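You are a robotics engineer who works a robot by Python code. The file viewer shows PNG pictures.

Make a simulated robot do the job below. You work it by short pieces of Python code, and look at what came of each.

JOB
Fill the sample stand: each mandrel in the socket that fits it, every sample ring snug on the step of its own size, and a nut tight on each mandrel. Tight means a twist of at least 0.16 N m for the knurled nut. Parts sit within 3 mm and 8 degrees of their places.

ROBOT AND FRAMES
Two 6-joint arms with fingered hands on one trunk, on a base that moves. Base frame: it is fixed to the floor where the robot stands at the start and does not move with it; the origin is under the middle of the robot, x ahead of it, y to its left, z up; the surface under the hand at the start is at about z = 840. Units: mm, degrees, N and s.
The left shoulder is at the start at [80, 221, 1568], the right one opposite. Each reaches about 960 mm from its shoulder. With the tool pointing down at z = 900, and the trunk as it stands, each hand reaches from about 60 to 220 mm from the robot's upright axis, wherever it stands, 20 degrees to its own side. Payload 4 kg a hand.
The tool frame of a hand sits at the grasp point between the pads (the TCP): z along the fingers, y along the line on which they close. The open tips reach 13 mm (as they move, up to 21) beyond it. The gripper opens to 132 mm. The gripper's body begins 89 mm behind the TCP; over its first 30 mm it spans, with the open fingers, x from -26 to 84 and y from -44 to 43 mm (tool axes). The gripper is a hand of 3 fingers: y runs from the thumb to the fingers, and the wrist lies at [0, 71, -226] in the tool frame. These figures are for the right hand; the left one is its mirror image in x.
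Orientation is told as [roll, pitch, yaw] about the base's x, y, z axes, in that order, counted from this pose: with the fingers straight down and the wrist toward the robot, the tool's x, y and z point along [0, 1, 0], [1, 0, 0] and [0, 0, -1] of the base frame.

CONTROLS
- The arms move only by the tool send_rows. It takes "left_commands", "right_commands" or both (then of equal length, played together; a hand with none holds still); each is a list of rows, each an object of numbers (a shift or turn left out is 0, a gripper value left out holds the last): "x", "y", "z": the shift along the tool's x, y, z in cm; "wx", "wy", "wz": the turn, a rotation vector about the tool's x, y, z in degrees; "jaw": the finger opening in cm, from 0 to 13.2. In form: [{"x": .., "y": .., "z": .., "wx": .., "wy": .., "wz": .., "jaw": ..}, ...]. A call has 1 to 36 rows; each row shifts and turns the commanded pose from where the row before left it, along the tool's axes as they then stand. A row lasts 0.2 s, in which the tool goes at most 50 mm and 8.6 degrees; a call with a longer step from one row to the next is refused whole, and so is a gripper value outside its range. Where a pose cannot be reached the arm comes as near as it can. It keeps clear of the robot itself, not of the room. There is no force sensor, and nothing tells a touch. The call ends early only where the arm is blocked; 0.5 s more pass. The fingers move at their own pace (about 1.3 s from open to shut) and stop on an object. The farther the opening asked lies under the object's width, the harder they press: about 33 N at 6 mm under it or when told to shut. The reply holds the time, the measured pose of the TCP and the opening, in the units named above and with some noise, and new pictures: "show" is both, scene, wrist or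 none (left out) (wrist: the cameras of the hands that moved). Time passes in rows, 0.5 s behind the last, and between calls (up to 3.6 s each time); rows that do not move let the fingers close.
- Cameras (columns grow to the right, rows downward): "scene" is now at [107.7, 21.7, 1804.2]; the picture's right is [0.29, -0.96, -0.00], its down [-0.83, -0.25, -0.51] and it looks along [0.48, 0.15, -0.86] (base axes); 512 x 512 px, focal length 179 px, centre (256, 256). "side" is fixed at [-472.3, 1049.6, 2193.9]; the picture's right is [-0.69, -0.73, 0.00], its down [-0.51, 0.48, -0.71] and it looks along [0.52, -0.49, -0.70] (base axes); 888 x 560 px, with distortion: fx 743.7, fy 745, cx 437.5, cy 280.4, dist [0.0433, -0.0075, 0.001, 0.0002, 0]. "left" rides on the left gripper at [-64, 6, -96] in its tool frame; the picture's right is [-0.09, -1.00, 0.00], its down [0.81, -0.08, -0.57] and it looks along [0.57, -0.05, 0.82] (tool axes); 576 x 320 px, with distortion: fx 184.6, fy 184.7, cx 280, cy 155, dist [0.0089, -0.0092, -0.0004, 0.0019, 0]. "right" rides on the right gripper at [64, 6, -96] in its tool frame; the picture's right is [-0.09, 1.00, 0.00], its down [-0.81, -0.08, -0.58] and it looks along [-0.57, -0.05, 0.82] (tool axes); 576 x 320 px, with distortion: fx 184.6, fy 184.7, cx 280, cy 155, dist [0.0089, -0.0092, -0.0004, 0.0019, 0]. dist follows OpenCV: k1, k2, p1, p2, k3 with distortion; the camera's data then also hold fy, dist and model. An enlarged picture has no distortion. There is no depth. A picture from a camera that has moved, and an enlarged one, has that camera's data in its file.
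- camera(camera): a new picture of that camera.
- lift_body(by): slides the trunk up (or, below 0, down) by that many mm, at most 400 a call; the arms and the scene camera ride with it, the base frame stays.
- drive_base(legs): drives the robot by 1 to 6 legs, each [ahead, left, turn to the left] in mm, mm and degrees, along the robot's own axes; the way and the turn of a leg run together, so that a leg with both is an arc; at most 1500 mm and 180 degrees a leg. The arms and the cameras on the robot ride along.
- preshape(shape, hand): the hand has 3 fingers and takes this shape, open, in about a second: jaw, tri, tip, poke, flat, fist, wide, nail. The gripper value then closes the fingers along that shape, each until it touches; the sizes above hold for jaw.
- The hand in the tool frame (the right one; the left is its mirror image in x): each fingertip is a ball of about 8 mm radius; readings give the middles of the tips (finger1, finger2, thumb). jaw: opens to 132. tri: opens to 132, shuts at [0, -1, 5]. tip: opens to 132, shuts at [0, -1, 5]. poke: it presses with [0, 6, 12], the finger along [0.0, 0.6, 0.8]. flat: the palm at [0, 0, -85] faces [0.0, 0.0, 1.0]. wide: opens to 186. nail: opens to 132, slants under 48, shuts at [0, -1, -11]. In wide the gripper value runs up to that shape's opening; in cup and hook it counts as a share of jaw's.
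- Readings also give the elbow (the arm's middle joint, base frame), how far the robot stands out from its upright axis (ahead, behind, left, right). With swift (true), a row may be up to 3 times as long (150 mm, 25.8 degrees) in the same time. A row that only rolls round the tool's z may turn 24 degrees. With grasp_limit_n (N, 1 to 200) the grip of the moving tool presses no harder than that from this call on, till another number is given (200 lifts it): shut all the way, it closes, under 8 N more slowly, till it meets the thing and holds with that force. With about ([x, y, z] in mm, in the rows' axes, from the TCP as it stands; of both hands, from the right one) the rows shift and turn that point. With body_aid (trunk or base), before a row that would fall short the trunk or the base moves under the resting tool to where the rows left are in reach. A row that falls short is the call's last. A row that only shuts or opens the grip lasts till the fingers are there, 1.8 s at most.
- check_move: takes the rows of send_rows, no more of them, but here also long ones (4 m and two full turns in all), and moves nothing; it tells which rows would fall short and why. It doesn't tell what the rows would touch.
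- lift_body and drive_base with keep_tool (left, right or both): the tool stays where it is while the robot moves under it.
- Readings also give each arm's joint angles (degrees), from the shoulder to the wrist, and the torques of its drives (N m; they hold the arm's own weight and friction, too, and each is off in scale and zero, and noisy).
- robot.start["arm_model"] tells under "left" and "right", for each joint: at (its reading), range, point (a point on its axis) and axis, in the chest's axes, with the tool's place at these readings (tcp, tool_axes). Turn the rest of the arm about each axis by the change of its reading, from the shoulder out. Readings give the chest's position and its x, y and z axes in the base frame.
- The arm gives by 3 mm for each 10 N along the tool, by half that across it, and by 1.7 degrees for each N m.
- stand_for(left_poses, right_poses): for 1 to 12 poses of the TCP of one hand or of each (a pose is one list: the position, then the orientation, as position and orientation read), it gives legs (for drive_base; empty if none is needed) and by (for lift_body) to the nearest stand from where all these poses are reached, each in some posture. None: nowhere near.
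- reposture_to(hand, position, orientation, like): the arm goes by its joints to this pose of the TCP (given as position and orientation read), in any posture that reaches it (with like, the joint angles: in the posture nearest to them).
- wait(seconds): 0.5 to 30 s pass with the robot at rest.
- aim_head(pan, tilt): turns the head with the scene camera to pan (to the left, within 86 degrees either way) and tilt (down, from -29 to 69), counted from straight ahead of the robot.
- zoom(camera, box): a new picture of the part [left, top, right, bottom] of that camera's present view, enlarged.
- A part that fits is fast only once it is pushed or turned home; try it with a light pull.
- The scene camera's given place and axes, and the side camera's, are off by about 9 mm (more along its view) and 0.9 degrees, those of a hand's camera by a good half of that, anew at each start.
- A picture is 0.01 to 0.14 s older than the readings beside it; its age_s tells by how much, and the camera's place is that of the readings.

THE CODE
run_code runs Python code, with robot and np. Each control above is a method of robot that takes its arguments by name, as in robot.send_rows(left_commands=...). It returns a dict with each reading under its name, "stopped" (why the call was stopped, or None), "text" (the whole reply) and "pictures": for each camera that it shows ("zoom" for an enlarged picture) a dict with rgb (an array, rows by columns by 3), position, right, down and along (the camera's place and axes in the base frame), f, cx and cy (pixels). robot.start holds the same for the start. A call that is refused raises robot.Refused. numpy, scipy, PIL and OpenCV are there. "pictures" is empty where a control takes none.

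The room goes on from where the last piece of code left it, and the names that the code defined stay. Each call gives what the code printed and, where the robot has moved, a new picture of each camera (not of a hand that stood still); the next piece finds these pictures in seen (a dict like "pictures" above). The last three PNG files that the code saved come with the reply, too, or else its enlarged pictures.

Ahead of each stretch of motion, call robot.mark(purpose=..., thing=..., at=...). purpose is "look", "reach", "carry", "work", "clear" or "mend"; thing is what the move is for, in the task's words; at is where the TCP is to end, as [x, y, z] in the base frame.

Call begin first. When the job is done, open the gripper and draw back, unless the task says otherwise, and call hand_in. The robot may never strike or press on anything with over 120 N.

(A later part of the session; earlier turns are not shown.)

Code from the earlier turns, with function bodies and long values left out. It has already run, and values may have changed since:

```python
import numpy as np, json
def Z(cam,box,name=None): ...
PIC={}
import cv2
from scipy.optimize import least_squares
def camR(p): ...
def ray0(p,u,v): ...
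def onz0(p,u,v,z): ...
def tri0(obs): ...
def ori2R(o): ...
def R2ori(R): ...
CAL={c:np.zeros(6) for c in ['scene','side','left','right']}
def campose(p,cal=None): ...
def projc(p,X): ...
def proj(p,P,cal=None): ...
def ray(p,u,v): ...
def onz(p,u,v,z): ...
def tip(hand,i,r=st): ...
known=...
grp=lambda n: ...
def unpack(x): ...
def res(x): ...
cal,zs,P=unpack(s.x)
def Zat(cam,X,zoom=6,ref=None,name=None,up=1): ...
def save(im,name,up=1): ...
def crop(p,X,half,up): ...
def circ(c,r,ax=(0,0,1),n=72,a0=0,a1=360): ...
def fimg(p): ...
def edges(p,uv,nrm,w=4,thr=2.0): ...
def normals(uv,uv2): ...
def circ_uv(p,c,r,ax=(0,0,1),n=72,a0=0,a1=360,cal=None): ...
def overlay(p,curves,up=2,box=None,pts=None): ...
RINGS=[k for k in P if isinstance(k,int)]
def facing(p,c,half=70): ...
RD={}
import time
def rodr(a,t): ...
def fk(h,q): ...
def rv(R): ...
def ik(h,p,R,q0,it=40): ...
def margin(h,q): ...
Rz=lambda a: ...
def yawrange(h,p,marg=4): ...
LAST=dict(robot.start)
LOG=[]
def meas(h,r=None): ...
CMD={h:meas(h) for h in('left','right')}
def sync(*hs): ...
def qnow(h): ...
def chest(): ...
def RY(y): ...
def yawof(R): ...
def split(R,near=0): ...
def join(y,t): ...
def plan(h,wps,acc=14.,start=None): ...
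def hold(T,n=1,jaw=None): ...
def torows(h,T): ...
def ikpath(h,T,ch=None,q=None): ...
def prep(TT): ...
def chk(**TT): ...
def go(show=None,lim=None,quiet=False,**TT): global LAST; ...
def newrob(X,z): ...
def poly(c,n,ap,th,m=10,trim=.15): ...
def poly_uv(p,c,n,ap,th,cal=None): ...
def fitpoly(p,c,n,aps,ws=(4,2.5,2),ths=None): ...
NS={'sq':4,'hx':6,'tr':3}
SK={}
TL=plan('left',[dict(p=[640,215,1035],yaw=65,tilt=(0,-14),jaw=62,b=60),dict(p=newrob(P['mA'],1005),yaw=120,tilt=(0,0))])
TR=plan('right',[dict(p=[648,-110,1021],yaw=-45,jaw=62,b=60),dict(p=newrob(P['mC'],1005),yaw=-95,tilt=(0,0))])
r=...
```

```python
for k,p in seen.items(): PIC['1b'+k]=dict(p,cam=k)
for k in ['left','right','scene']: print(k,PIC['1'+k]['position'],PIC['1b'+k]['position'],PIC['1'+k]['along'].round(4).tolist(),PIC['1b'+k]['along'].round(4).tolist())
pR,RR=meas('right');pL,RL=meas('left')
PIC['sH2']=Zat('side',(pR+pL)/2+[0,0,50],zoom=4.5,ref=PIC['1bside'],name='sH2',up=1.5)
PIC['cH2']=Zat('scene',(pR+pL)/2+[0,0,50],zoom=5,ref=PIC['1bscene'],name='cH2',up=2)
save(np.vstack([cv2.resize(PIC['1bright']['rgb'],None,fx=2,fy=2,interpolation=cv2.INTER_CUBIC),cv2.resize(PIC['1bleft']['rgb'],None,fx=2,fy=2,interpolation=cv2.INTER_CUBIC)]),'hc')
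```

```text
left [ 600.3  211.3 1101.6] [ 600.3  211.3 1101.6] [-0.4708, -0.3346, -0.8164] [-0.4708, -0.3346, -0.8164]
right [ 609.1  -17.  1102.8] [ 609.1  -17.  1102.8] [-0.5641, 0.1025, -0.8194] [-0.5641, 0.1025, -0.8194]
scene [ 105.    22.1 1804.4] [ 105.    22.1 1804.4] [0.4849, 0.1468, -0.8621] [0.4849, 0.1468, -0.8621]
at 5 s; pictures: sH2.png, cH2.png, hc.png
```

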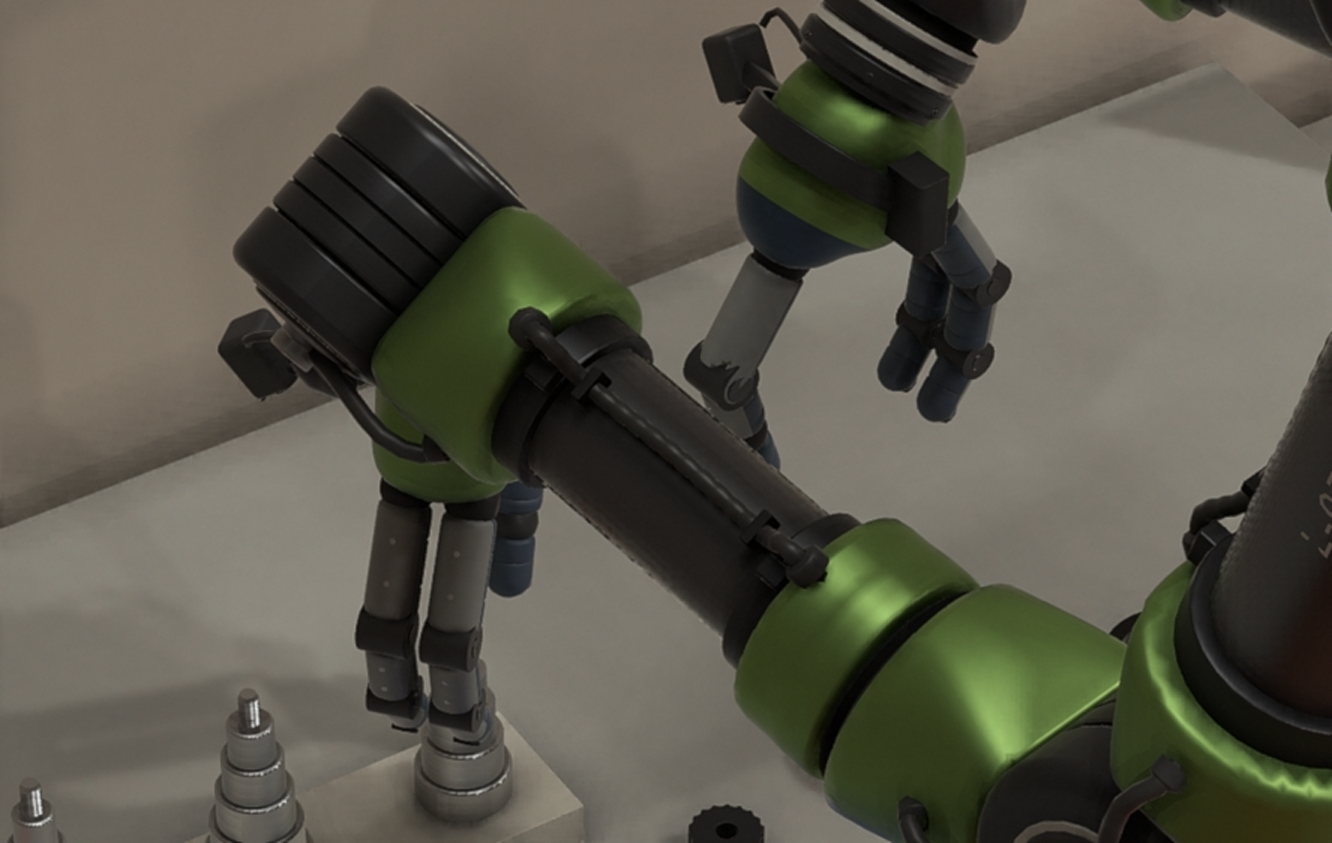

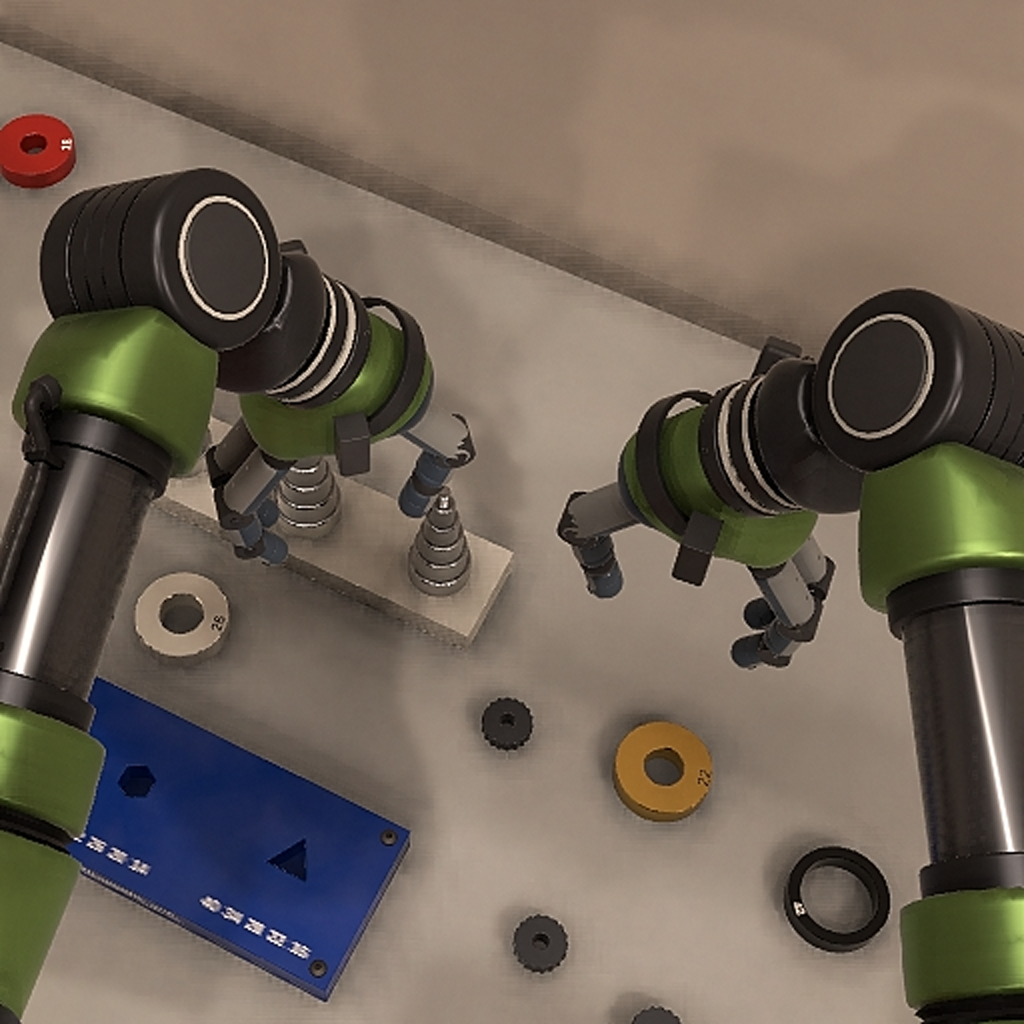

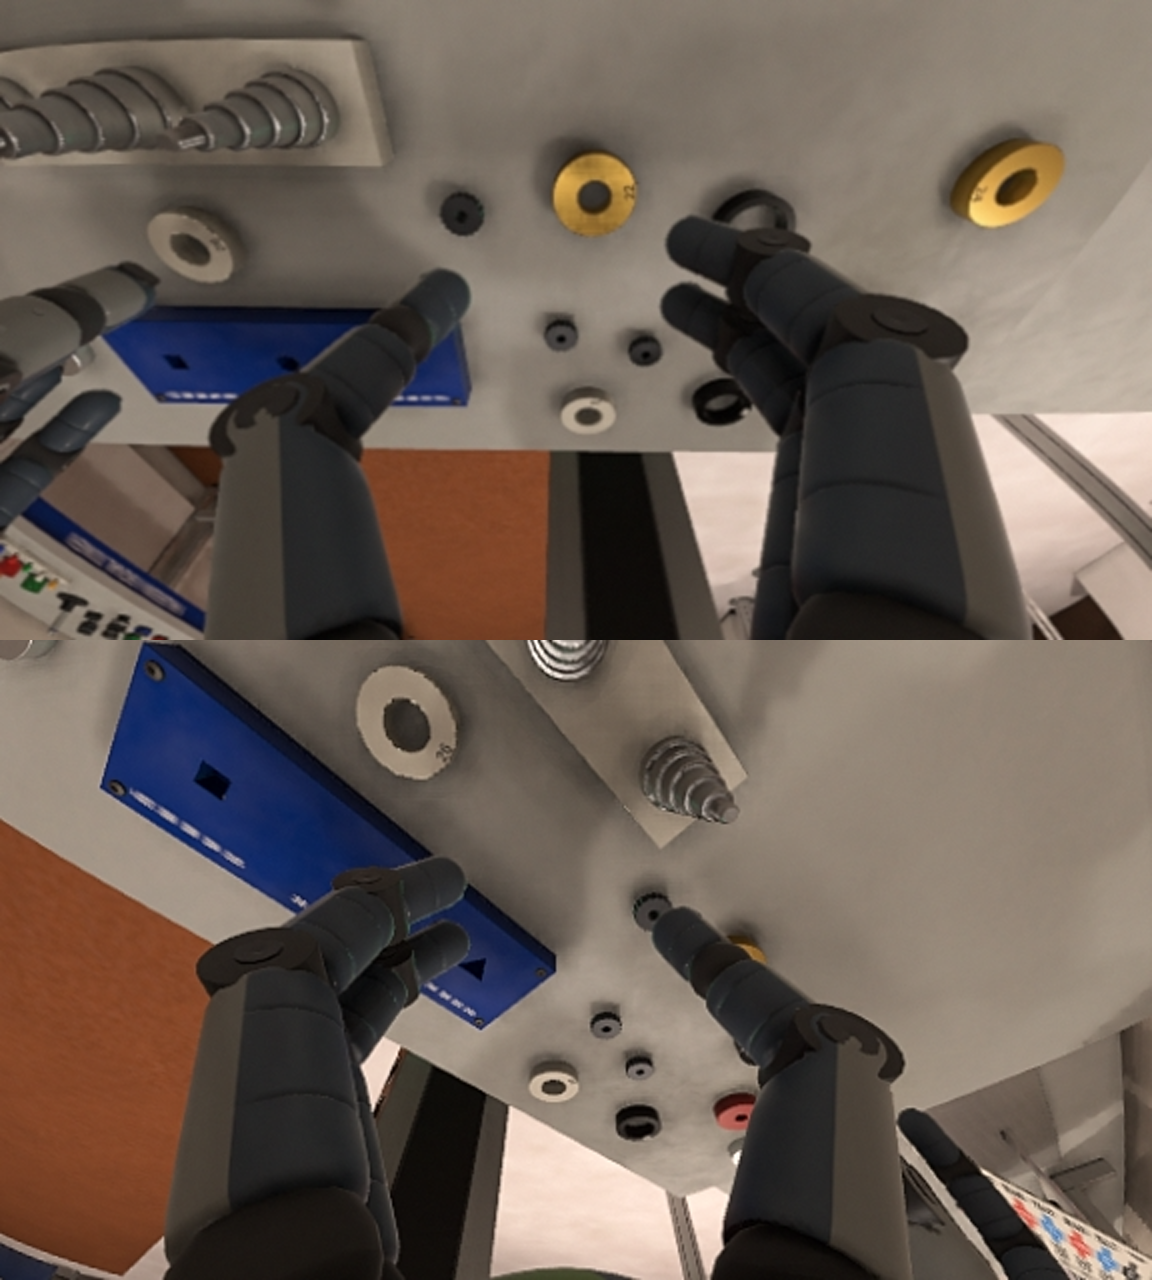

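```python
def toolpt(p,h,u,v,x,r=None):
    o,d=ray(p,u,v);t,Rr=meas(h,r);o=Rr.T@(o-t);d=Rr.T@d;return o+d*(x-o[0])/d[0]
p=PIC['1bright']
for nm,(u,v,x) in dict(f_kn=(897,322,23),f_j2=(770,243,20),f_base=(885,640,12),t_kn=(282,403,11),t_j2=(392,325,3),f_tip=(692,243,12),t_tip=(443,296,0)).items(): print(nm,toolpt(p,'right',u/2,v/2,x))
p=PIC['0right']
for nm,(u,v,x) in dict(f_kn=(460,162,23),f_j2=(430,120,20),t_kn=(141,203,11)).items(): print('open',nm,toolpt(p,'right',u,v,x,robot.start))
STOP={}  # picture key -> stop id
for k in PIC: STOP[k]=1 if k[0]=='1' or k.endswith('H2') else 0
NEW={}
for cam,ks in dict(right=[22,24,26,28,'mC','sq'],left=[26,28,38,'sq','tr','mC']).items():
    for k in ks:
        X=P[k].copy()
        if k=='mC':X[2]=905
        key='1%s_%s'%(cam[0],k);PIC[key]=Zat(cam,X,zoom=4 if k in(26,22,24,'mC') else 6,ref=PIC['1b'+cam]);STOP[key]=1;NEW[key]=k
for key,X in {'1c_a':[560,560,857],'1c_b':[760,520,857],'1c_c':[450,230,860],'1c_d':[420,-60,857],'1c_e':[610,220,900]}.items():
    PIC[key]=Zat('scene',X,ref=PIC['1bscene']);STOP[key]=1
def curves():
    C=[]
    for k in RINGS: c=[RD[k][0],RD[k][1],zs['ring']];C+=[circ(c,27.8,n=36),circ(c,k/2+.25,n=24)]
    for k in NS: C.append(poly([SK[k][0],SK[k][1],zs['top']],NS[k],SK[k][2],SK[k][3],m=4,trim=0)[0])
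    return C
ims=[overlay(PIC[k],curves(),1) for k in NEW]
save(np.vstack([np.hstack(ims[i:i+3]) for i in range(0,12,3)]),'ov')
```

```text
f_kn [ 23.    51.04 -48.82]
f_j2 [ 20.    48.42 -13.32]
f_base [ 12.    29.79 -84.14]
t_kn [ 11.   -56.74 -47.17]
t_j2 [  3.   -50.86 -12.68]
f_tip [12.   36.57  5.97]
t_tip [  0.   -41.9    5.71]
open f_kn [ 23.    55.98 -49.94]
open f_j2 [ 20.    69.89 -15.82]
open t_kn [ 11.   -52.57 -48.21]
at 5 s; pictures: ov.png
```

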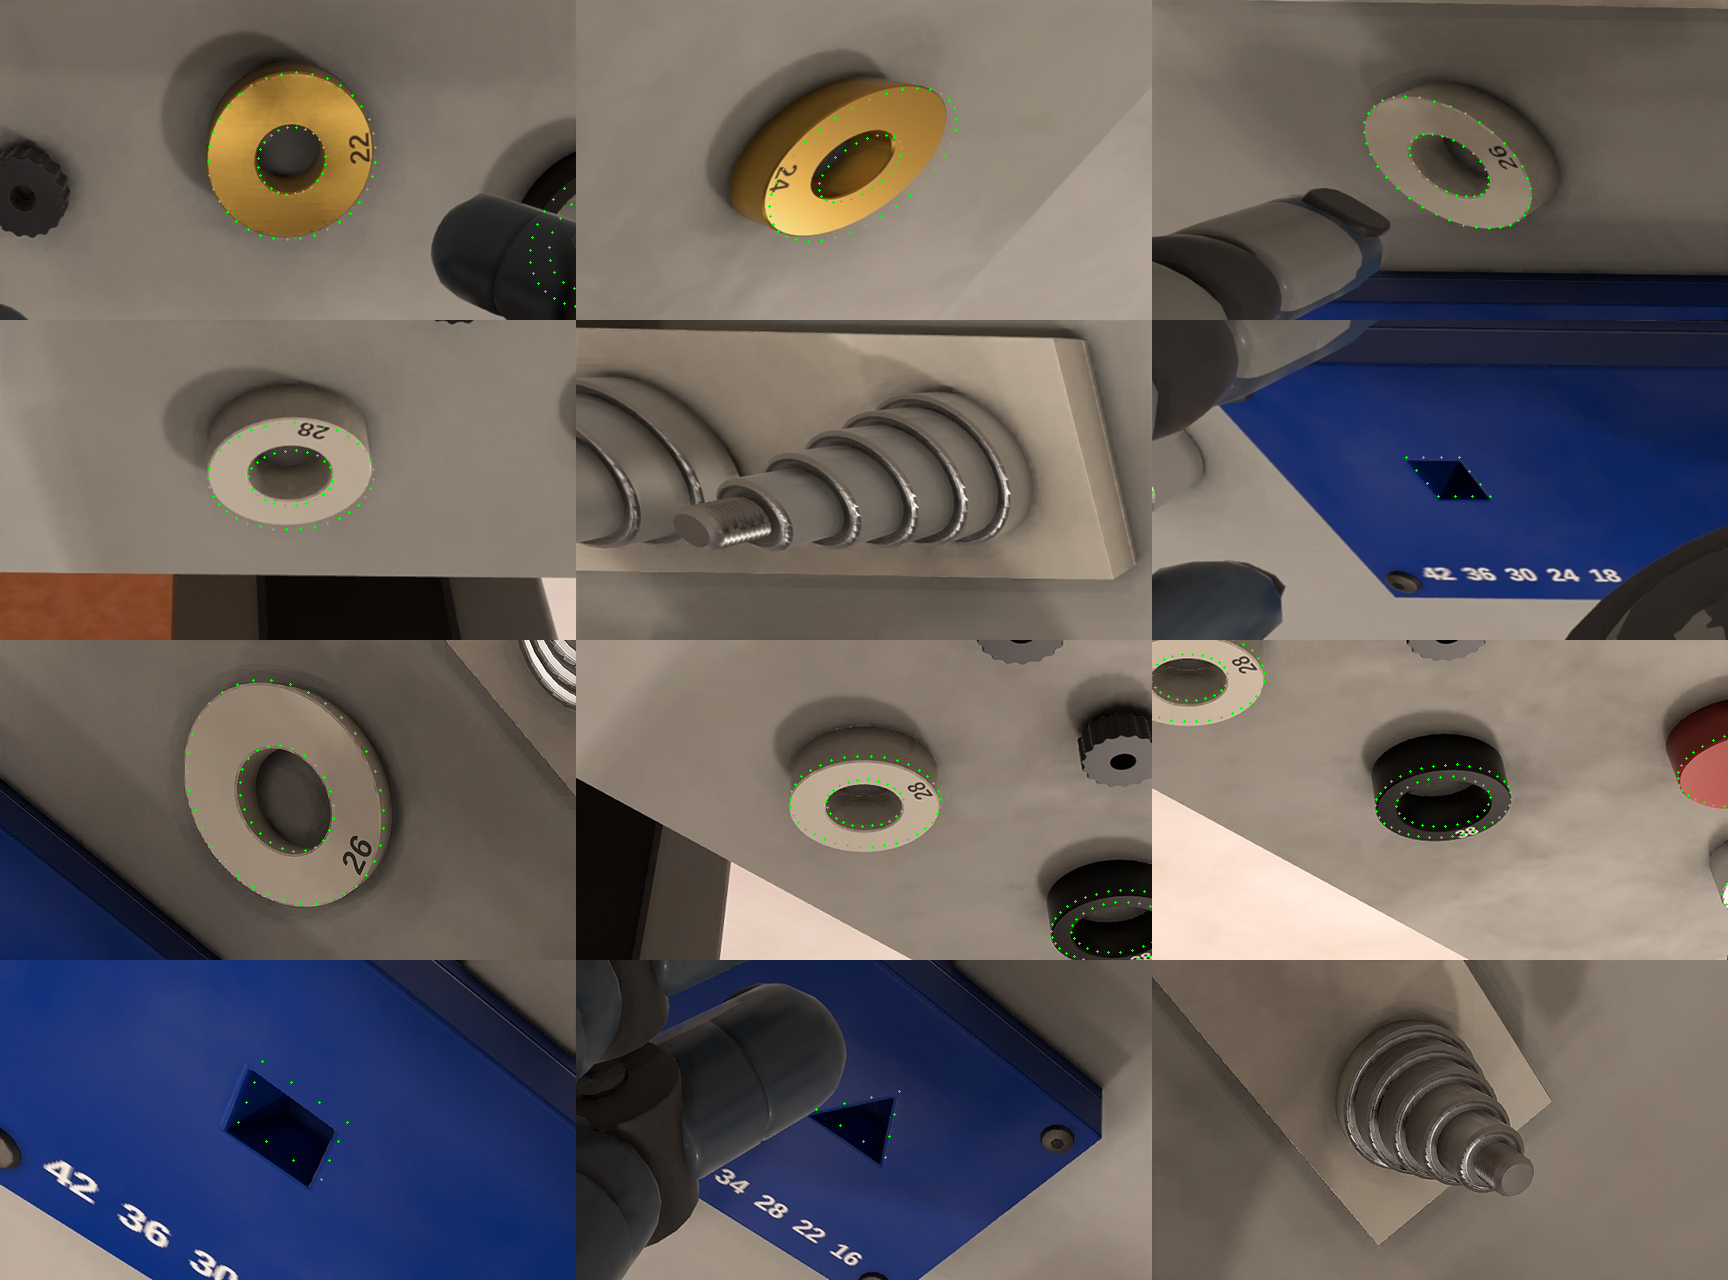

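```python
SR={0:robot.start,1:LAST}
def capsules(h,r):
    t,Rr=meas(h,r);C=[]
    for i,tp in enumerate(r[h+'_fingertips']):
        tp=np.array(tp);s=-1 if i==2 else 1;x=[12,-12,0][i]*(1 if h=='right' else -1)
        a=abs(tp[1]);kn=np.array([x,s*np.interp(a,[8,39,75],[42,54,56]),-48]);j2=np.array([(x+tp[0])/2,s*np.interp(a,[8,39,75],[25,49,69]),-14])
        C+=[(tp,j2,10),(j2,kn,13),(kn,np.array([x,s*30,-85]),15)]
    C.append((np.array([0,-10,-115]),np.array([0,10,-115]),38));C.append((np.array([0,0,-125]),np.array([0,71,-226]),45))
    return [(t+Rr@a,t+Rr@b,rad) for a,b,rad in C]
def visible(p,X,caps):
    o,_=campose(p);ok=np.ones(len(X),bool);D=X-o;L=np.linalg.norm(D,axis=1);D=D/L[:,None]
    for a,b,rad in caps:
        for c in a+np.linspace(0,1,7)[:,None]*(b-a):
            s=D@(c-o);ok&=~((s>0)&(s<L-.5*rad)&(np.linalg.norm(c-o)**2-s*s<rad*rad))
    return ok
def allcaps(r): return capsules('left',r)+capsules('right',r)
def circT(c,r,ax=(0,0,1),n=72,a0=0,a1=360):
    X=circ(c,r,ax,n,a0,a1);T=np.cross(np.array(ax,float),X-c);return X,T/np.linalg.norm(T,axis=1)[:,None]
def cat(*A): return np.vstack([a[0] for a in A]),np.vstack([a[1] for a in A])
def muv(p,XT): uv=proj(p,XT[0]);return uv,normals(uv,proj(p,XT[0]+.05*XT[1]))
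def inside(p,uv,m=5): H,W=p['rgb'].shape[:2];return (uv[:,0]>m)&(uv[:,0]<W-m)&(uv[:,1]>m)&(uv[:,1]<H-m)
def coarse(p,uv,nr,S):
    if '_g' not in p:
        f=cv2.GaussianBlur(fimg(p),(0,0),1.2);p['_g']=np.gradient(f,axis=1),np.gradient(f,axis=0)
    gx,gy=p['_g'];H,W=gx.shape[:2];d=np.arange(-S,S+1)
    u=np.clip(np.round(uv[:,0]).astype(int)[:,None,None]+d[None,None,:],0,W-1);v=np.clip(np.round(uv[:,1]).astype(int)[:,None,None]+d[None,:,None],0,H-1)
    g=np.linalg.norm(gx[v,u]*nr[:,0,None,None,None]+gy[v,u]*nr[:,1,None,None,None],axis=-1)
    sc=np.sqrt(np.minimum(g,25)).mean(0);j,i=np.unravel_index(sc.argmax(),sc.shape);return np.array([d[i],d[j]],float)
def fitm(ps,model,x0,caps=(),S=12,ws=(4,2.5,2),prior=None,thr=1.5):
    """ps: pictures; model(x,p)->(points,tangents); prior: sigmas on x-x0 (weights against 1 px per point)"""
    ps=ps if isinstance(ps,list) else [ps];x=np.array(x0,float);x0=x.copy()
    for it,w in enumerate(ws):
        O=[]
        for p in ps:
            XT=model(x,p);o,Rc=campose(p);fr=((XT[0]-o)@Rc)[:,2]>10;uv,nr=muv(p,XT);vis=fr&inside(p,uv)&visible(p,XT[0],caps)
            if vis.sum()<6: continue
            sh=coarse(p,uv[vis],nr[vis],S) if it==0 and S else 0
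            e,ok,g=edges(p,uv+sh,nr,w,thr);O.append((p,e,nr,ok&vis))
        if not O or sum(o[3].sum() for o in O)<8: return None
        def f(x):
            r=[((proj(p,model(x,p)[0])-e)*nr).sum(1)[ok] for p,e,nr,ok in O]
            return np.concatenate(r)
        pr=(lambda x:(x-x0)/prior) if prior is not None else (lambda x:np.zeros(0))
        wt=np.ones(len(f(x)))
        for k in range(5):
            s=least_squares(lambda x:np.r_[f(x)*wt,pr(x)],x,method='lm');x=s.x;r=f(x)
            sc=max(.35,min(1.5*np.median(abs(r)),w/2));wt=1/(1+(r/sc/1.5)**2)
    return dict(x=x,n=len(r),N=sum(len(o[3]) for o in O),med=np.median(abs(r)),inl=np.mean(abs(r)<1),pts=[o[1][o[3]] for o in O],J=s.jac)
DIM=dict(Ro=27.85,cl=.25,h=15.)
def ringm(k): return lambda x,p:cat(circT(x[:3],DIM['Ro']),circT(x[:3],k/2+DIM['cl']+.15,n=48))
def sockm(k): return lambda x,p:poly(x[:3],NS[k],SK[k][2],SK[k][3],m=12)
W={k:np.array([RD[k][0],RD[k][1],zs['ring']]) for k in RINGS};W.update({k:np.array([SK[k][0],SK[k][1],zs['top']]) for k in NS})
OBS=[]
def observe(key,ks,S=12,verbose=True):
    p=PIC[key];caps=allcaps(SR[STOP[key]]);out=[]
    for k in ks:
        m=ringm(k) if k in RINGS else sockm(k);X=m(W[k],p)[0];o,Rc=campose(p)
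        if (((X-o)@Rc)[:,2]<20).any():continue
        if (inside(p,proj(p,X))&visible(p,X,caps)).mean()<.8: continue
        d=np.linalg.norm(W[k]-o);f=fitm(p,m,W[k],caps,S,prior=np.array([30,30,30.]))
        if f is None or f['n']<.75*f['N'] or f['inl']<.75 or abs(np.linalg.norm(f['x']-o)/d-1)>.04: continue
        uv=proj(p,f['x']);OBS.append(dict(key=key,k=k,uv=uv,d=np.linalg.norm(f['x']-o),px=p['f']*28/d));out.append((k,(uv-proj(p,W[k])).round(1).tolist(),round(f['med'],2)))
    if verbose and out: print(key,out)
t0=time.time()
for key in PIC:
    if 'dist' not in PIC[key] and 'Base' not in key and 'Hands' not in key: observe(key,list(W),S=14 if PIC[key]['cam'] in('left','right') else 4)
print(len(OBS),time.time()-t0)
```

```text
3], np.float64(0.19)), (18, [-0.0, 0.1], np.float64(0.19)), (20, [0.3, 1.2], np.float64(0.2)), (40, [-0.2, -0.3], np.float64(0.1))]
sL2 [(30, [0.1, -0.0], np.float64(0.2)), (32, [0.3, -0.1], np.float64(0.28)), (36, [0.2, -0.2], np.float64(0.32)), (40, [-0.1, -0.1], np.float64(0.1))]
sR1 [(14, [0.2, -0.1], np.float64(0.39)), (24, [-0.2, -0.2], np.float64(0.34)), (34, [0.7, 0.8], np.float64(0.4)), (38, [-0.1, -0.0], np.float64(0.16)), (42, [-0.0, 0.2], np.float64(0.19))]
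sR2 [(14, [0.2, 0.1], np.float64(0.39)), (22, [-0.0, 0.2], np.float64(0.28)), (28, [0.2, 0.1], np.float64(0.19)), (38, [-0.1, 0.2], np.float64(0.18)), (42, [-0.0, 0.2], np.float64(0.18)), ('tr', [-0.0, -0.0], np.float64(0.09))]
sStand [(26, [-0.0, -0.3], np.float64(0.19)), ('sq', [0.0, 0.1], np.float64(0.07)), ('hx', [0.1, -0.0], np.float64(0.15)), ('tr', [0.1, -0.1], np.float64(0.09))]
sRack [(16, [0.0, 0.2], np.float64(0.24)), (26, [-0.0, -0.4], np.float64(0.17)), ('tr', [-0.0, -0.1], np.float64(0.1))]
cStand [(20, [-0.4, 0.3], np.float64(0.17)), (26, [-0.1, -0.4], np.float64(0.24)), (28, [-0.4, -0.5], np.float64(0.13)), ('hx', [-1.1, -0.4], np.float64(0.07)), ('tr', [-1.1, -0.6], np.float64(0.07))]
l1 [(26, [-1.5, -1.8], np.float64(0.2))]
l3 [('sq', [0.1, 0.4], np.float64(0.08))]
c1 [(14, [0.2, -0.3], np.float64(0.2)), (22, [0.2, -0.5], np.float64(0.18)), (24, [0.5, -0.6], np.float64(0.16)), (28, [-0.4, -0.5], np.float64(0.14)), (34, [-0.7, -0.2], np.float64(0.24)), (38, [-0.2, -0.4], np.float64(0.19)), (42, [-0.1, -0.4], np.float64(0.13))]
c2 [(18, [0.2, 0.1], np.float64(0.14)), (20, [-0.4, 0.5], np.float64(0.19)), (26, [0.0, -0.3], np.float64(0.19)), (30, [0.2, -0.1], np.float64(0.13)), (36, [-0.1, -0.1], np.float64(0.3)), ('hx', [-1.1, -0.3], np.float64(0.14))]
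r1 [(14, [-0.1, -0.0], np.float64(0.15)), (24, [0.4, -0.5], np.float64(0.21)), (34, [-0.5, -0.2], np.float64(0.16)), (38, [-0.4, 0.4], np.float64(0.23)), (42, [0.1, -0.2], np.float64(0.18))]
l4 [(16, [-0.2, -0.7], np.float64(0.18)), (18, [-0.5, -0.3], np.float64(0.19)), (20, [0.4, -0.2], np.float64(0.19)), (30, [-0.0, -0.2], np.float64(0.2))]
0scene [(14, [-0.8, -0.4], np.float64(0.23)), (18, [-0.2, 0.4], np.float64(0.48)), (20, [-0.4, -0.0], np.float64(0.29)), (22, [-0.5, -0.1], np.float64(0.26)), (24, [-0.8, -0.3], np.float64(0.3)), (26, [-0.6, -0.5], np.float64(0.17)), (28, [-0.5, -0.4], np.float64(0.15)), (30, [-0.3, -0.4], np.float64(0.33)), (38, [-0.6, -0.2], np.float64(0.23)), ('sq', [2.2, 3.7], np.float64(0.64)), ('hx', [-0.5, -0.6], np.float64(0.11)), ('tr', [-0.8, -0.4], np.float64(0.06))]
sM [(16, [-0.2, 0.2], np.float64(0.2)), (26, [-0.1, -0.5], np.float64(0.2))]
sN [(22, [-0.0, 0.2], np.float64(0.23)), (28, [0.1, 0.1], np.float64(0.22)), (42, [0.0, 0.2], np.float64(0.17)), ('tr', [-0.0, -0.1], np.float64(0.1))]
s14r [(14, [0.1, 0.1], np.float64(0.35)), (24, [-0.4, -0.3], np.float64(0.33)), (34, [0.5, 0.9], np.float64(0.38)), (38, [-0.3, 0.1], np.float64(0.13)), (42, [-0.1, 0.2], np.float64(0.21))]
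s16r [(16, [0.0, 0.2], np.float64(0.23)), (20, [0.4, 1.2], np.float64(0.18)), (26, [-0.0, -0.4], np.float64(0.26)), (40, [-0.1, -0.4], np.float64(0.1)), ('sq', [0.1, -0.1], np.float64(0.09))]
s18r [(18, [0.0, 0.2], np.float64(0.19))]
s20r [(16, [-0.0, 0.3], np.float64(0.24)), (20, [0.3, 1.3], np.float64(0.2)), (30, [0.2, -0.2], np.float64(0.21)), (40, [-0.2, -0.2], np.float64(0.1))]
s22r [(22, [0.0, 0.1], np.float64(0.24)), (42, [0.0, 0.2], np.float64(0.15))]
s24r [(14, [0.4, 0.2], np.float64(0.41)), (24, [-0.0, -0.1], np.float64(0.33)), (34, [1.0, 1.1], np.float64(0.38)), (42, [0.1, 0.4], np.float64(0.19))]
s26r [(16, [0.2, 0.5], np.float64(0.17)), (26, [0.1, -0.0], np.float64(0.25)), ('sq', [0.2, 0.4], np.float64(0.1)), ('hx', [0.2, 0.4], np.float64(0.1)), ('tr', [0.3, 0.2], np.float64(0.09))]
s28r [(28, [0.1, 0.0], np.float64(0.23)), (38, [-0.2, 0.1], np.float64(0.18))]
s30r [(20, [0.2, 1.5], np.float64(0.2)), (30, [0.1, 0.1], np.float64(0.22)), (40, [-0.2, -0.1], np.float64(0.12))]
s32r [(32, [0.2, 0.0], np.float64(0.29)), (36, [0.1, -0.0], np.float64(0.34)), (40, [-0.2, -0.0], np.float64(0.12)), ('sq', [-0.1, 0.3], np.float64(0.07))]
s34r [(14, [0.2, 0.1], np.float64(0.34)), (24, [-0.3, -0.1], np.float64(0.3)), (34, [0.5, 0.9], np.float64(0.44)), (38, [-0.2, 0.2], np.float64(0.1))]
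s36r [(30, [0.1, 0.2], np.float64(0.23)), (32, [0.0, 0.1], np.float64(0.29)), (36, [0.1, -0.2], np.float64(0.42))]
s38r [(14, [0.2, 0.1], np.float64(0.38)), (28, [0.2, 0.2], np.float64(0.21)), (34, [0.6, 1.0], np.float64(0.36)), (38, [-0.0, 0.1], np.float64(0.16)), (42, [0.1, 0.3], np.float64(0.18))]
s40r [(16, [0.1, 0.4], np.float64(0.24)), (20, [0.4, 1.5], np.float64(0.16)), (30, [0.2, 0.2], np.float64(0.28)), (32, [0.4, 0.1], np.float64(0.3)), (40, [-0.0, 0.0], np.float64(0.12))]
s42r [(14, [0.1, -0.0], np.float64(0.31)), (22, [-0.0, 0.1], np.float64(0.23)), (24, [-0.2, -0.3], np.float64(0.32)), (38, [-0.1, -0.0], np.float64(0.14)), (42, [-0.0, 0.1], np.float64(0.17))]
sS [(26, [-0.0, -0.3], np.float64(0.22)), ('sq', [-0.0, 0.0], np.float64(0.09)), ('hx', [0.0, -0.0], np.float64(0.08)), ('tr', [0.0, -0.0], np.float64(0.13))]
lSq [('sq', [0.4, 0.8], np.float64(0.14))]
1scene [(20, [-0.4, 0.0], np.float64(0.39)), (22, [-0.6, -0.0], np.float64(0.46)), (24, [-0.3, -0.5], np.float64(0.37)), (26, [-0.6, -0.5], np.float64(0.2)), (28, [-0.5, -0.4], np.float64(0.15)), (30, [-0.4, -0.4], np.float64(0.17)), (32, [0.4, 0.4], np.float64(0.44)), (38, [-0.6, -0.4], np.float64(0.17)), (42, [-1.0, 0.1], np.float64(0.43)), ('hx', [-0.4, -0.5], np.float64(0.21)), ('tr', [-0.8, -0.4], np.float64(0.05))]
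1bscene [(20, [-0.4, 0.0], np.float64(0.37)), (22, [-0.6, 0.0], np.float64(0.45)), (24, [-0.3, -0.5], np.float64(0.37)), (26, [-0.6, -0.5], np.float64(0.21)), (28, [-0.5, -0.4], np.float64(0.15)), (30, [-0.4, -0.4], np.float64(0.17)), (32, [0.4, 0.4], np.float64(0.45)), (38, [-0.6, -0.4], np.float64(0.17)), (42, [-0.9, 0.0], np.float64(0.44)), ('hx', [-0.4, -0.5], np.float64(0.2)), ('tr', [-0.8, -0.4], np.float64(0.06))]
cH2 [(18, [-0.0, -0.0], np.float64(0.17)), (22, [-0.1, -0.4], np.float64(0.18)), (26, [-0.2, -0.5], np.float64(0.17)), (42, [-0.3, -0.3], np.float64(0.15)), ('hx', [-1.1, -0.5], np.float64(0.11)), ('tr', [-1.1, -0.4], np.float64(0.18))]
1r_26 [(26, [0.8, -0.0], np.float64(0.36))]
1r_28 [(28, [-1.0, -5.6], np.float64(0.35))]
1r_sq [('sq', [0.2, 3.3], np.float64(0.07))]
1l_26 [(26, [-2.9, 2.5], np.float64(0.24))]
1l_28 [(28, [-1.1, 4.2], np.float64(0.36))]
1l_38 [(38, [0.6, 4.4], np.float64(0.49))]
1l_sq [('sq', [-13.1, 7.4], np.float64(0.14))]
1l_tr [('tr', [-6.1, 6.4], np.float64(0.13))]
1c_a [(18, [0.1, 0.2], np.float64(0.16)), (20, [-0.5, 0.4], np.float64(0.17)), (30, [-0.0, -0.1], np.float64(0.1)), (32, [-0.5, -0.3], np.float64(0.4)), (36, [-0.2, -0.2], np.float64(0.22)), (40, [0.1, -0.3], np.float64(0.12)), ('sq', [4.5, -4.4], np.float64(0.48)), ('hx', [-1.3, -0.3], np.float64(0.08))]
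1c_b [(16, [1.9, 1.6], np.float64(0.46)), (18, [0.1, 0.1], np.float64(0.16)), (20, [-0.5, 0.5], np.float64(0.2)), (26, [-0.4, -0.5], np.float64(0.17)), (30, [0.0, -0.1], np.float64(0.15)), (32, [-0.5, -0.4], np.float64(0.21)), (36, [-0.3, -0.3], np.float64(0.29)), (40, [0.1, -0.2], np.float64(0.14))]
1c_c [(16, [1.7, 1.8], np.float64(0.6)), (26, [-0.4, -0.6], np.float64(0.16)), (28, [-0.6, -0.5], np.float64(0.11)), (40, [0.1, -0.3], np.float64(0.13)), ('sq', [3.4, -4.7], np.float64(0.51)), ('hx', [-1.2, -0.4], np.float64(0.12)), ('tr', [-1.2, -0.5], np.float64(0.18))]
1c_d [(22, [0.1, -0.5], np.float64(0.19)), (28, [-0.4, -0.5], np.float64(0.14)), (38, [-0.2, -0.5], np.float64(0.2)), (42, [-0.2, -0.4], np.float64(0.14)), ('tr', [-1.4, -0.4], np.float64(0.08))]
1c_e [(16, [1.9, 1.5], np.float64(0.52)), (18, [0.1, 0.1], np.float64(0.15)), (22, [0.0, -0.4], np.float64(0.21)), (26, [-0.2, -0.5], np.float64(0.16)), ('sq', [3.9, -4.2], np.float64(0.39)), ('hx', [-1.2, -0.4], np.float64(0.14)), ('tr', [-1.4, -0.4], np.float64(0.11))]
206 55.91553473472595
at 5 s; pictures: none, as the robot has not moved
```

```python
from collections import Counter
def projc(p,X):
    x=X[:,0]/X[:,2];y=X[:,1]/X[:,2]
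    if 'dist' in p:
        k1,k2,p1,p2,k3=p['dist'];r2=x*x+y*y;g=1+k1*r2+k2*r2*r2
        x,y=x*g+2*p1*x*y+p2*(r2+2*x*x),y*g+p1*(r2+2*y*y)+2*p2*x*y
    return np.stack([p['f']*x+p['cx']-.5,p.get('fy',p['f'])*y+p['cy']-.5],-1)
def ray(p,u,v):
    o,Rr=campose(p);_,d=ray0(p,u+.5,v+.5);return o,Rr@p['_R'].T@d
NOISE={}
def campose(p,cal=None):
    c=(cal or CAL)[p['cam']]
    if '_R' not in p:p['_R']=camR(p)
    o=np.array(p['position'])+p['_R']@c[:3];Rr=p['_R']@cv2.Rodrigues(np.radians(c[3:]))[0]
    n=NOISE.get((p['cam'],p.get('stop')))
    if n is not None:
        D=cv2.Rodrigues(np.radians(n[3:]))[0];t=meas(p['cam'],SR[p['stop']])[0] if p['cam']!='scene' else o
        o=t+D@(o-t)+n[:3];Rr=D@Rr
    return o,Rr
for k in PIC: PIC[k]['stop']=STOP[k]
OBS=[o for o in OBS if o['key'] not in('0scene','1scene','1bscene') and not(o['key'].startswith('1c_') and o['k'] in('sq',16))]
for key in['1r_22','1r_24']:
    k=NEW[key];f=fitm(PIC[key],ringm(k),W[k],allcaps(SR[1]),14,prior=np.array([30,30,30.]));print(key,f['x'],W[k],f['med'],f['inl'],f['n'])
    OBS.append(dict(key=key,k=k,uv=proj(PIC[key],f['x']),d=np.linalg.norm(f['x']-campose(PIC[key])[0])))
SN=dict(hand=np.r_[[.35]*3,[.07]*3],scene=np.r_[[.3]*3,[.03]*3])
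ZG={'ring':zs['ring'],'top':zs['top']}
def zgrp(k): return 'ring' if k in RINGS else 'top' if k in NS else {'n':'nut','m':'man','M':'Man'}[k[0]]
def BA(verbose=True):
    ks=sorted({o['k'] for o in OBS},key=str);gs=sorted({zgrp(k) for k in ks})
    ns=sorted({(PIC[o['key']]['cam'],PIC[o['key']]['stop']) for o in OBS if PIC[o['key']]['cam']!='side'})
    cnt=Counter((PIC[o['key']]['cam'],PIC[o['key']]['stop'] if PIC[o['key']]['cam']!='side' else 0,o['k']) for o in OBS)
    cams=list(CAL);i0=24;i1=i0+6*len(ns);i2=i1+2*len(ks);i3=i2+len(gs)
    x0=np.r_[np.concatenate([CAL[c] for c in cams]),np.concatenate([NOISE.get(n,np.zeros(6)) for n in ns]),np.concatenate([W[k][:2] for k in ks]),[np.mean([W[k][2] for k in ks if zgrp(k)==g]) for g in gs],1.]
    groups={}
    for o in OBS: groups.setdefault(o['key'],[]).append(o)
    def setx(x):
        for i,c in enumerate(cams):CAL[c]=x[6*i:6*i+6].copy()
        for i,n in enumerate(ns):NOISE[n]=x[i0+6*i:i0+6*i+6].copy()
        for i,k in enumerate(ks):W[k]=np.array([x[i1+2*i],x[i1+2*i+1],x[i2+gs.index(zgrp(k))]])
    def f(x):
        setx(x);r=[]
        for key,os_ in groups.items():
            p=PIC[key];o,Rc=campose(p);X=(np.array([W[a['k']] for a in os_])-o)@Rc;uv=projc(p,X);d=np.linalg.norm(X,axis=1)
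            for a,u,dd,z in zip(os_,uv,d,X[:,2]):
                sg=np.hypot(.2,.1*p['f']/z)*np.sqrt(cnt[(p['cam'],p['stop'] if p['cam']!='side' else 0,a['k'])])
                r+=list((u-a['uv'])/sg)+[(dd/(a['d']*x[i3])-1)/.005 if a['k'] in RINGS and p['cam']!='side' else 0.]
        pr=[]
        for c in cams:
            k=1 if c in('scene','side') else .55;pr+=list(CAL[c][:3]/(6*k))+list(CAL[c][3:]/(.6*k))
        for n in ns: pr+=list(NOISE[n]/SN['scene' if n[0]=='scene' else 'hand'])
        return np.array(r),np.array(pr+extra())
    wt=1;x=x0
    for it in range(4):
        F=lambda x:(lambda a:np.r_[a[0]*wt,a[1]])(f(x))
        for k in range(2 if it else 3):
            r0=F(x);J=np.stack([(F(x+1e-4*e)-r0)/1e-4 for e in np.eye(len(x))],1);x=x-np.linalg.lstsq(J,r0,rcond=None)[0]
        r=f(x)[0];wt=1/np.sqrt(1+(r/2)**2)
    setx(x);sd=np.sqrt(np.diag(np.linalg.inv(J.T@J)))
    if verbose:
        print('rms',np.sqrt(np.mean(r**2)).round(2),'ring scale',x[i3].round(4),{g:(x[i2+i].round(2),sd[i2+i].round(2)) for i,g in enumerate(gs)})
        for i,c in enumerate(cams):print(c,CAL[c],'sd',sd[6*i:6*i+6])
        for n in ns:print(n,NOISE[n])
        flat=[a for os_ in groups.values() for a in os_]
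        print('bad',[(a['key'],a['k'],q.round(1).tolist()) for a,q in zip(flat,r.reshape(-1,3)) if abs(q).max()>3])
def extra():
    r=[]
    for pk,X,uv,s in known:
        if PIC[pk]['cam'] in('left','right'): r+=list((proj(PIC[pk],X)-uv)/3)
    return r
t0=time.time();BA();print(time.time()-t0)
for k in W:print(k,W[k],end='; ')
print(np.linalg.norm(W['sq']-W['hx']),np.linalg.norm(W['tr']-W['hx']))
```

```text
1r_22 [521.81 -22.59 852.28] [523.33 -22.95 857.31] 0.5585219066479087 0.725 120
1r_24 [ 480.6  -303.5   849.44] [ 482.72 -297.57  857.31] 0.3708369004821083 0.7083333333333334 120
rms 0.43 ring scale 0.9942 {'ring': (np.float64(856.34), np.float64(1.13)), 'top': (np.float64(864.68), np.float64(1.11))}
scene [-0.28 -4.31  2.2   0.18  0.91  0.06] sd [1.35 1.32 2.04 0.07 0.07 0.09]
side [-7.16 -1.42  3.3  -0.4  -0.25 -0.39] sd [2.82 1.4  3.94 0.04 0.08 0.07]
left [ 0.13  2.13 -1.91  0.21 -0.1   0.4 ] sd [0.51 0.73 0.77 0.07 0.09 0.1 ]
right [-2.79  0.56  2.43 -0.24  0.24 -0.21] sd [0.45 0.76 0.84 0.07 0.08 0.1 ]
('left', 0) [-0.13  0.15  0.37  0.03  0.02  0.05]
('left', 1) [ 0.15  0.01 -0.36  0.04 -0.05 -0.05]
('right', 0) [-0.15 -0.07 -0.    0.01 -0.02 -0.01]
('right', 1) [ 0.04 -0.12 -0.02  0.02  0.02  0.02]
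('scene', 0) [-0.01  0.02  0.08  0.    0.   -0.  ]
('scene', 1) [ 0.02 -0.01 -0.08 -0.   -0.    0.  ]
bad []
8.947254419326782
14 [ 379.61 -208.91  856.34]; 16 [652.77 392.99 856.34]; 18 [852.12 496.46 856.34]; 20 [678.61 533.64 856.34]; 22 [523.48 -22.91 856.34]; 24 [ 483.12 -297.78  856.34]; 26 [536.59 272.57 856.34]; 28 [301.44  10.12 856.34]; 30 [635.37 631.72 856.34]; 32 [468.92 488.19 856.34]; 34 [ 325.71 -298.74  856.34]; 36 [466.66 616.04 856.34]; 38 [ 290.97 -124.42  856.34]; 40 [578.92 493.29 856.34]; 42 [ 477.58 -130.73  856.34]; sq [445.79 356.41 864.68]; hx [427.08 258.66 864.68]; tr [408.31 161.   864.68]; 99.52516942876613 99.44561007247474
at 5 s; pictures: none, as the robot has not moved
```

```python
def newstop(r=None):
    r=r or LAST;i=max(SR)+1;SR[i]=r
    for k,p in r.get('pictures',{}).items(): PIC['%d%s'%(i,k)]=dict(p,cam=k,stop=i);STOP['%d%s'%(i,k)]=i
    return i
robot.mark(purpose='reach',thing='mandrels in the rack',at=[float(P['mC'][0]),float(P['mC'][1]),1005])
r=robot.drive_base(legs=[[45,247,-10.9]]);LAST=r;LOG.append(r);print(r['text']);sid=newstop()
```

```text
t: 7.4
left_position: [639.6, 309.8, 1004.7]
left_orientation: [0.2, 0.2, 108.8]
left_gripper_width: 61.3
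left_shape: jaw
left_fingertips: [[-11.9, 38.3, 4.8], [12.3, 38.3, 5.4], [-0.4, -39.4, 4.8]]
left_joint angles: [2.1, 7.7, 0.0, 93.7, 35.2, -81.7, 118.7]
left_joint torques: [-2.04, 8.66, -1.45, 8.76, 0.18, 0.66, 0.13]
left_elbow: [273.9, 425.9, 1200.9]
right_position: [604.6, 130.0, 1006.1]
right_orientation: [0.2, 0.0, -105.9]
right_gripper_width: 61.0
right_shape: jaw
right_fingertips: [[12.0, 39.6, 4.6], [-12.0, 38.5, 4.0], [0.4, -40.8, 3.2]]
right_joint angles: [-17.4, 15.1, 0.0, 84.1, 36.8, -82.9, 112.9]
right_joint torques: [0.67, 12.28, 0.11, 7.22, 0.05, 0.12, -0.1]
right_elbow: [239.0, 21.4, 1215.1]
trunk travel left (down, up): [-821.0, 19.0]
robot x, y, heading: [67.6, 239.9, -11.3]
stands out: [635.0, 290.0, 298.0, 308.0]
chest position: [72.7, 241.9, 1568.1]
chest axes: [[0.9815, -0.1913, -0.0027], [0.1913, 0.9815, -0.0018], [0.003, 0.0012, 1.0]]
head pan, tilt: [16.8, 59.4]
at 7 s; pictures: scene, right, left, side
```

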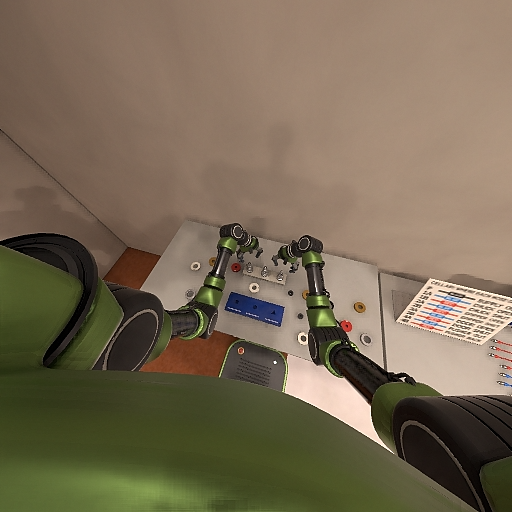

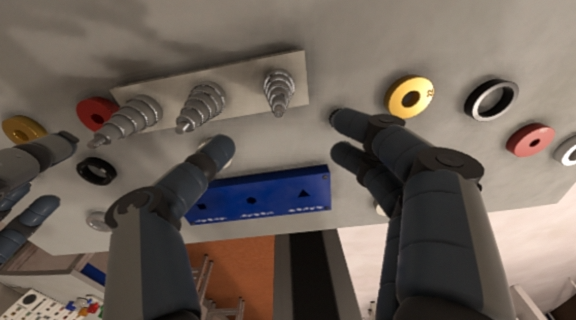

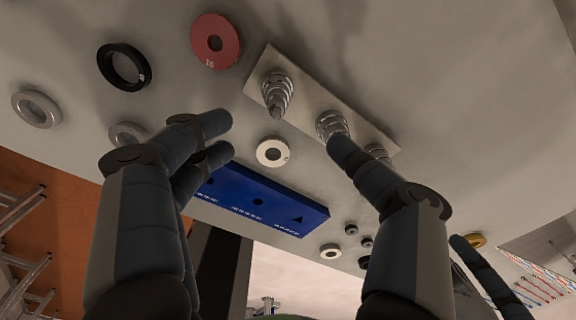

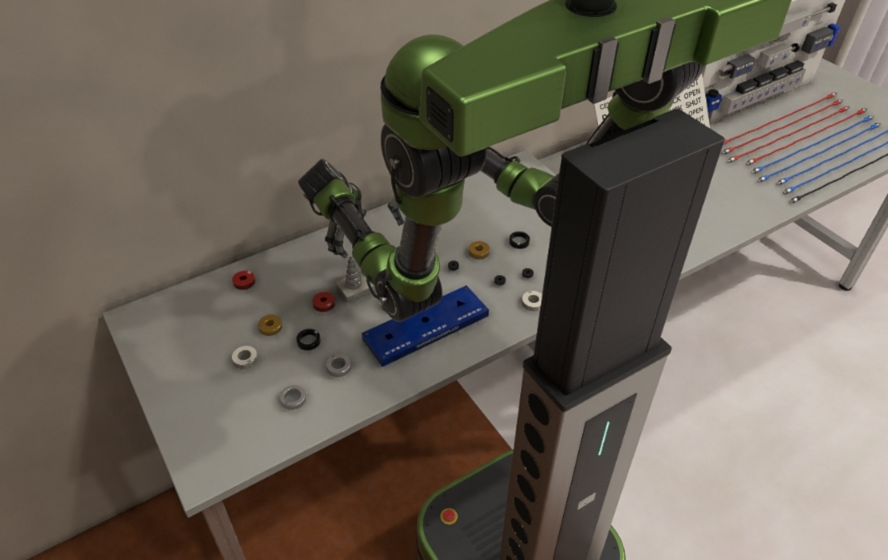

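```python
sync('left','right');YAW={h:yawof(CMD[h][1]) for h in CMD};print(YAW)
def ref(cam):
    """present full view of a camera"""
    i=max(SR);k='%d%s'%(i,cam)
    if k not in PIC:
        PIC[k]=dict(robot.camera(camera=cam)['pictures'][cam],cam=cam,stop=i);STOP[k]=i
    return PIC[k]
def shot(cam,X,tag,zoom=None,size=None):
    p0=ref(cam);X=np.array(X,float)
    if zoom is None:
        o,Rc=campose(p0);uv=proj(p0,np.vstack([circ(X+[0,0,dz],size[0],n=12) for dz in(-size[1],size[1])]));H,Wd=p0['rgb'].shape[:2]
        zoom=float(np.clip(min(Wd/np.ptp(uv[:,0]),H/np.ptp(uv[:,1]))*.92,1.3,6))
    p=Zat(cam,X,zoom,p0);i=max(SR);p['stop']=i;key='%d%s_%s'%(i,cam[0] if cam!='scene' else 'c',tag);PIC[key]=p;STOP[key]=i;return key
def survey(cam,ks):
    p0=ref(cam);caps=allcaps(LAST);o,Rc=campose(p0);n0=len(OBS);got=[]
    for k in ks:
        X=(ringm(k) if k in RINGS else sockm(k))(W[k],p0)[0]
        if (((X-o)@Rc)[:,2]<.5*np.linalg.norm(X-o,axis=1)).any() or np.linalg.norm(W[k]-o)>480 or (inside(p0,proj(p0,X),2)&visible(p0,X,caps)).mean()<.85: continue
        key=shot(cam,W[k],k,size=(34,8) if k in RINGS else (20,3));observe(key,[k],S=14,verbose=False)
        if OBS[-1]['key']==key: got.append((k,(OBS[-1]['uv']-proj(PIC[key],W[k])).round(1).tolist()))
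    print(cam,got)
survey('left',list(W));survey('right',list(W))
for X in([520,560,857],[450,250,860],[420,-60,857],[400,-260,857]):
    key=shot('scene',X,int(X[1]),zoom=6);observe(key,list(W),S=4,verbose=False)
BA()
kA=shot('left',[*P['mA'][:2],905],'mA',size=(24,50));kC=shot('right',[*P['mC'][:2],905],'mC',size=(24,50));kB=shot('right',[*P['mB'][:2],905],'mB',size=(24,50));kA2=shot('right',[*P['mA'][:2],905],'mA',size=(24,50))
save(np.vstack([np.hstack([PIC[kA]['rgb'],PIC[kC]['rgb']]),np.hstack([PIC[kB]['rgb'],PIC[kA2]['rgb']])]),'m',1.5)
```

```text
{'left': np.float64(108.8), 'right': np.float64(-105.9)}
left [(16, [-6.4, -5.6]), (26, [-6.6, -6.1]), (36, [-8.7, -9.2]), (40, [-6.4, -8.0]), ('hx', [-6.2, -5.8]), ('tr', [-6.2, -5.3])]
right [(16, [-1.0, -0.1]), (40, [1.8, -0.4]), ('hx', [-0.1, -0.6]), ('tr', [-0.1, -0.7])]
rms 0.53 ring scale 0.9975 {'ring': (np.float64(855.0), np.float64(0.94)), 'top': (np.float64(863.42), np.float64(0.94))}
scene [ 0.32 -3.85 -0.57  0.16  0.86 -0.02] sd [1.01 1.02 1.71 0.05 0.05 0.07]
side [-4.49 -0.73 -2.96 -0.42 -0.31 -0.45] sd [2.25 1.24 2.95 0.03 0.06 0.06]
left [ 0.05  2.45 -1.58  0.16 -0.03  0.29] sd [0.43 0.68 0.73 0.06 0.07 0.08]
right [-2.35  0.32  2.99 -0.28  0.25 -0.27] sd [0.38 0.72 0.75 0.06 0.07 0.08]
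('left', 0) [-0.11  0.21  0.31  0.03  0.03  0.02]
('left', 1) [ 0.19  0.61 -0.65  0.09 -0.09 -0.1 ]
('left', 2) [-0.1  -0.54  0.35 -0.04  0.07  0.09]
('right', 0) [-0.18 -0.16 -0.01  0.01 -0.03  0.03]
('right', 1) [ 0.19 -0.15  0.03 -0.01 -0.01  0.05]
('right', 2) [-0.07 -0.   -0.05  0.04  0.01 -0.06]
('scene', 0) [-0.04  0.02  0.04  0.01  0.   -0.  ]
('scene', 1) [-0.02  0.   -0.12  0.   -0.   -0.  ]
('scene', 2) [ 0.07 -0.04  0.08 -0.01 -0.    0.  ]
bad [('2c_-60', 22, [1.6, 1.9, -4.8])]
at 7 s; pictures: m.png
```

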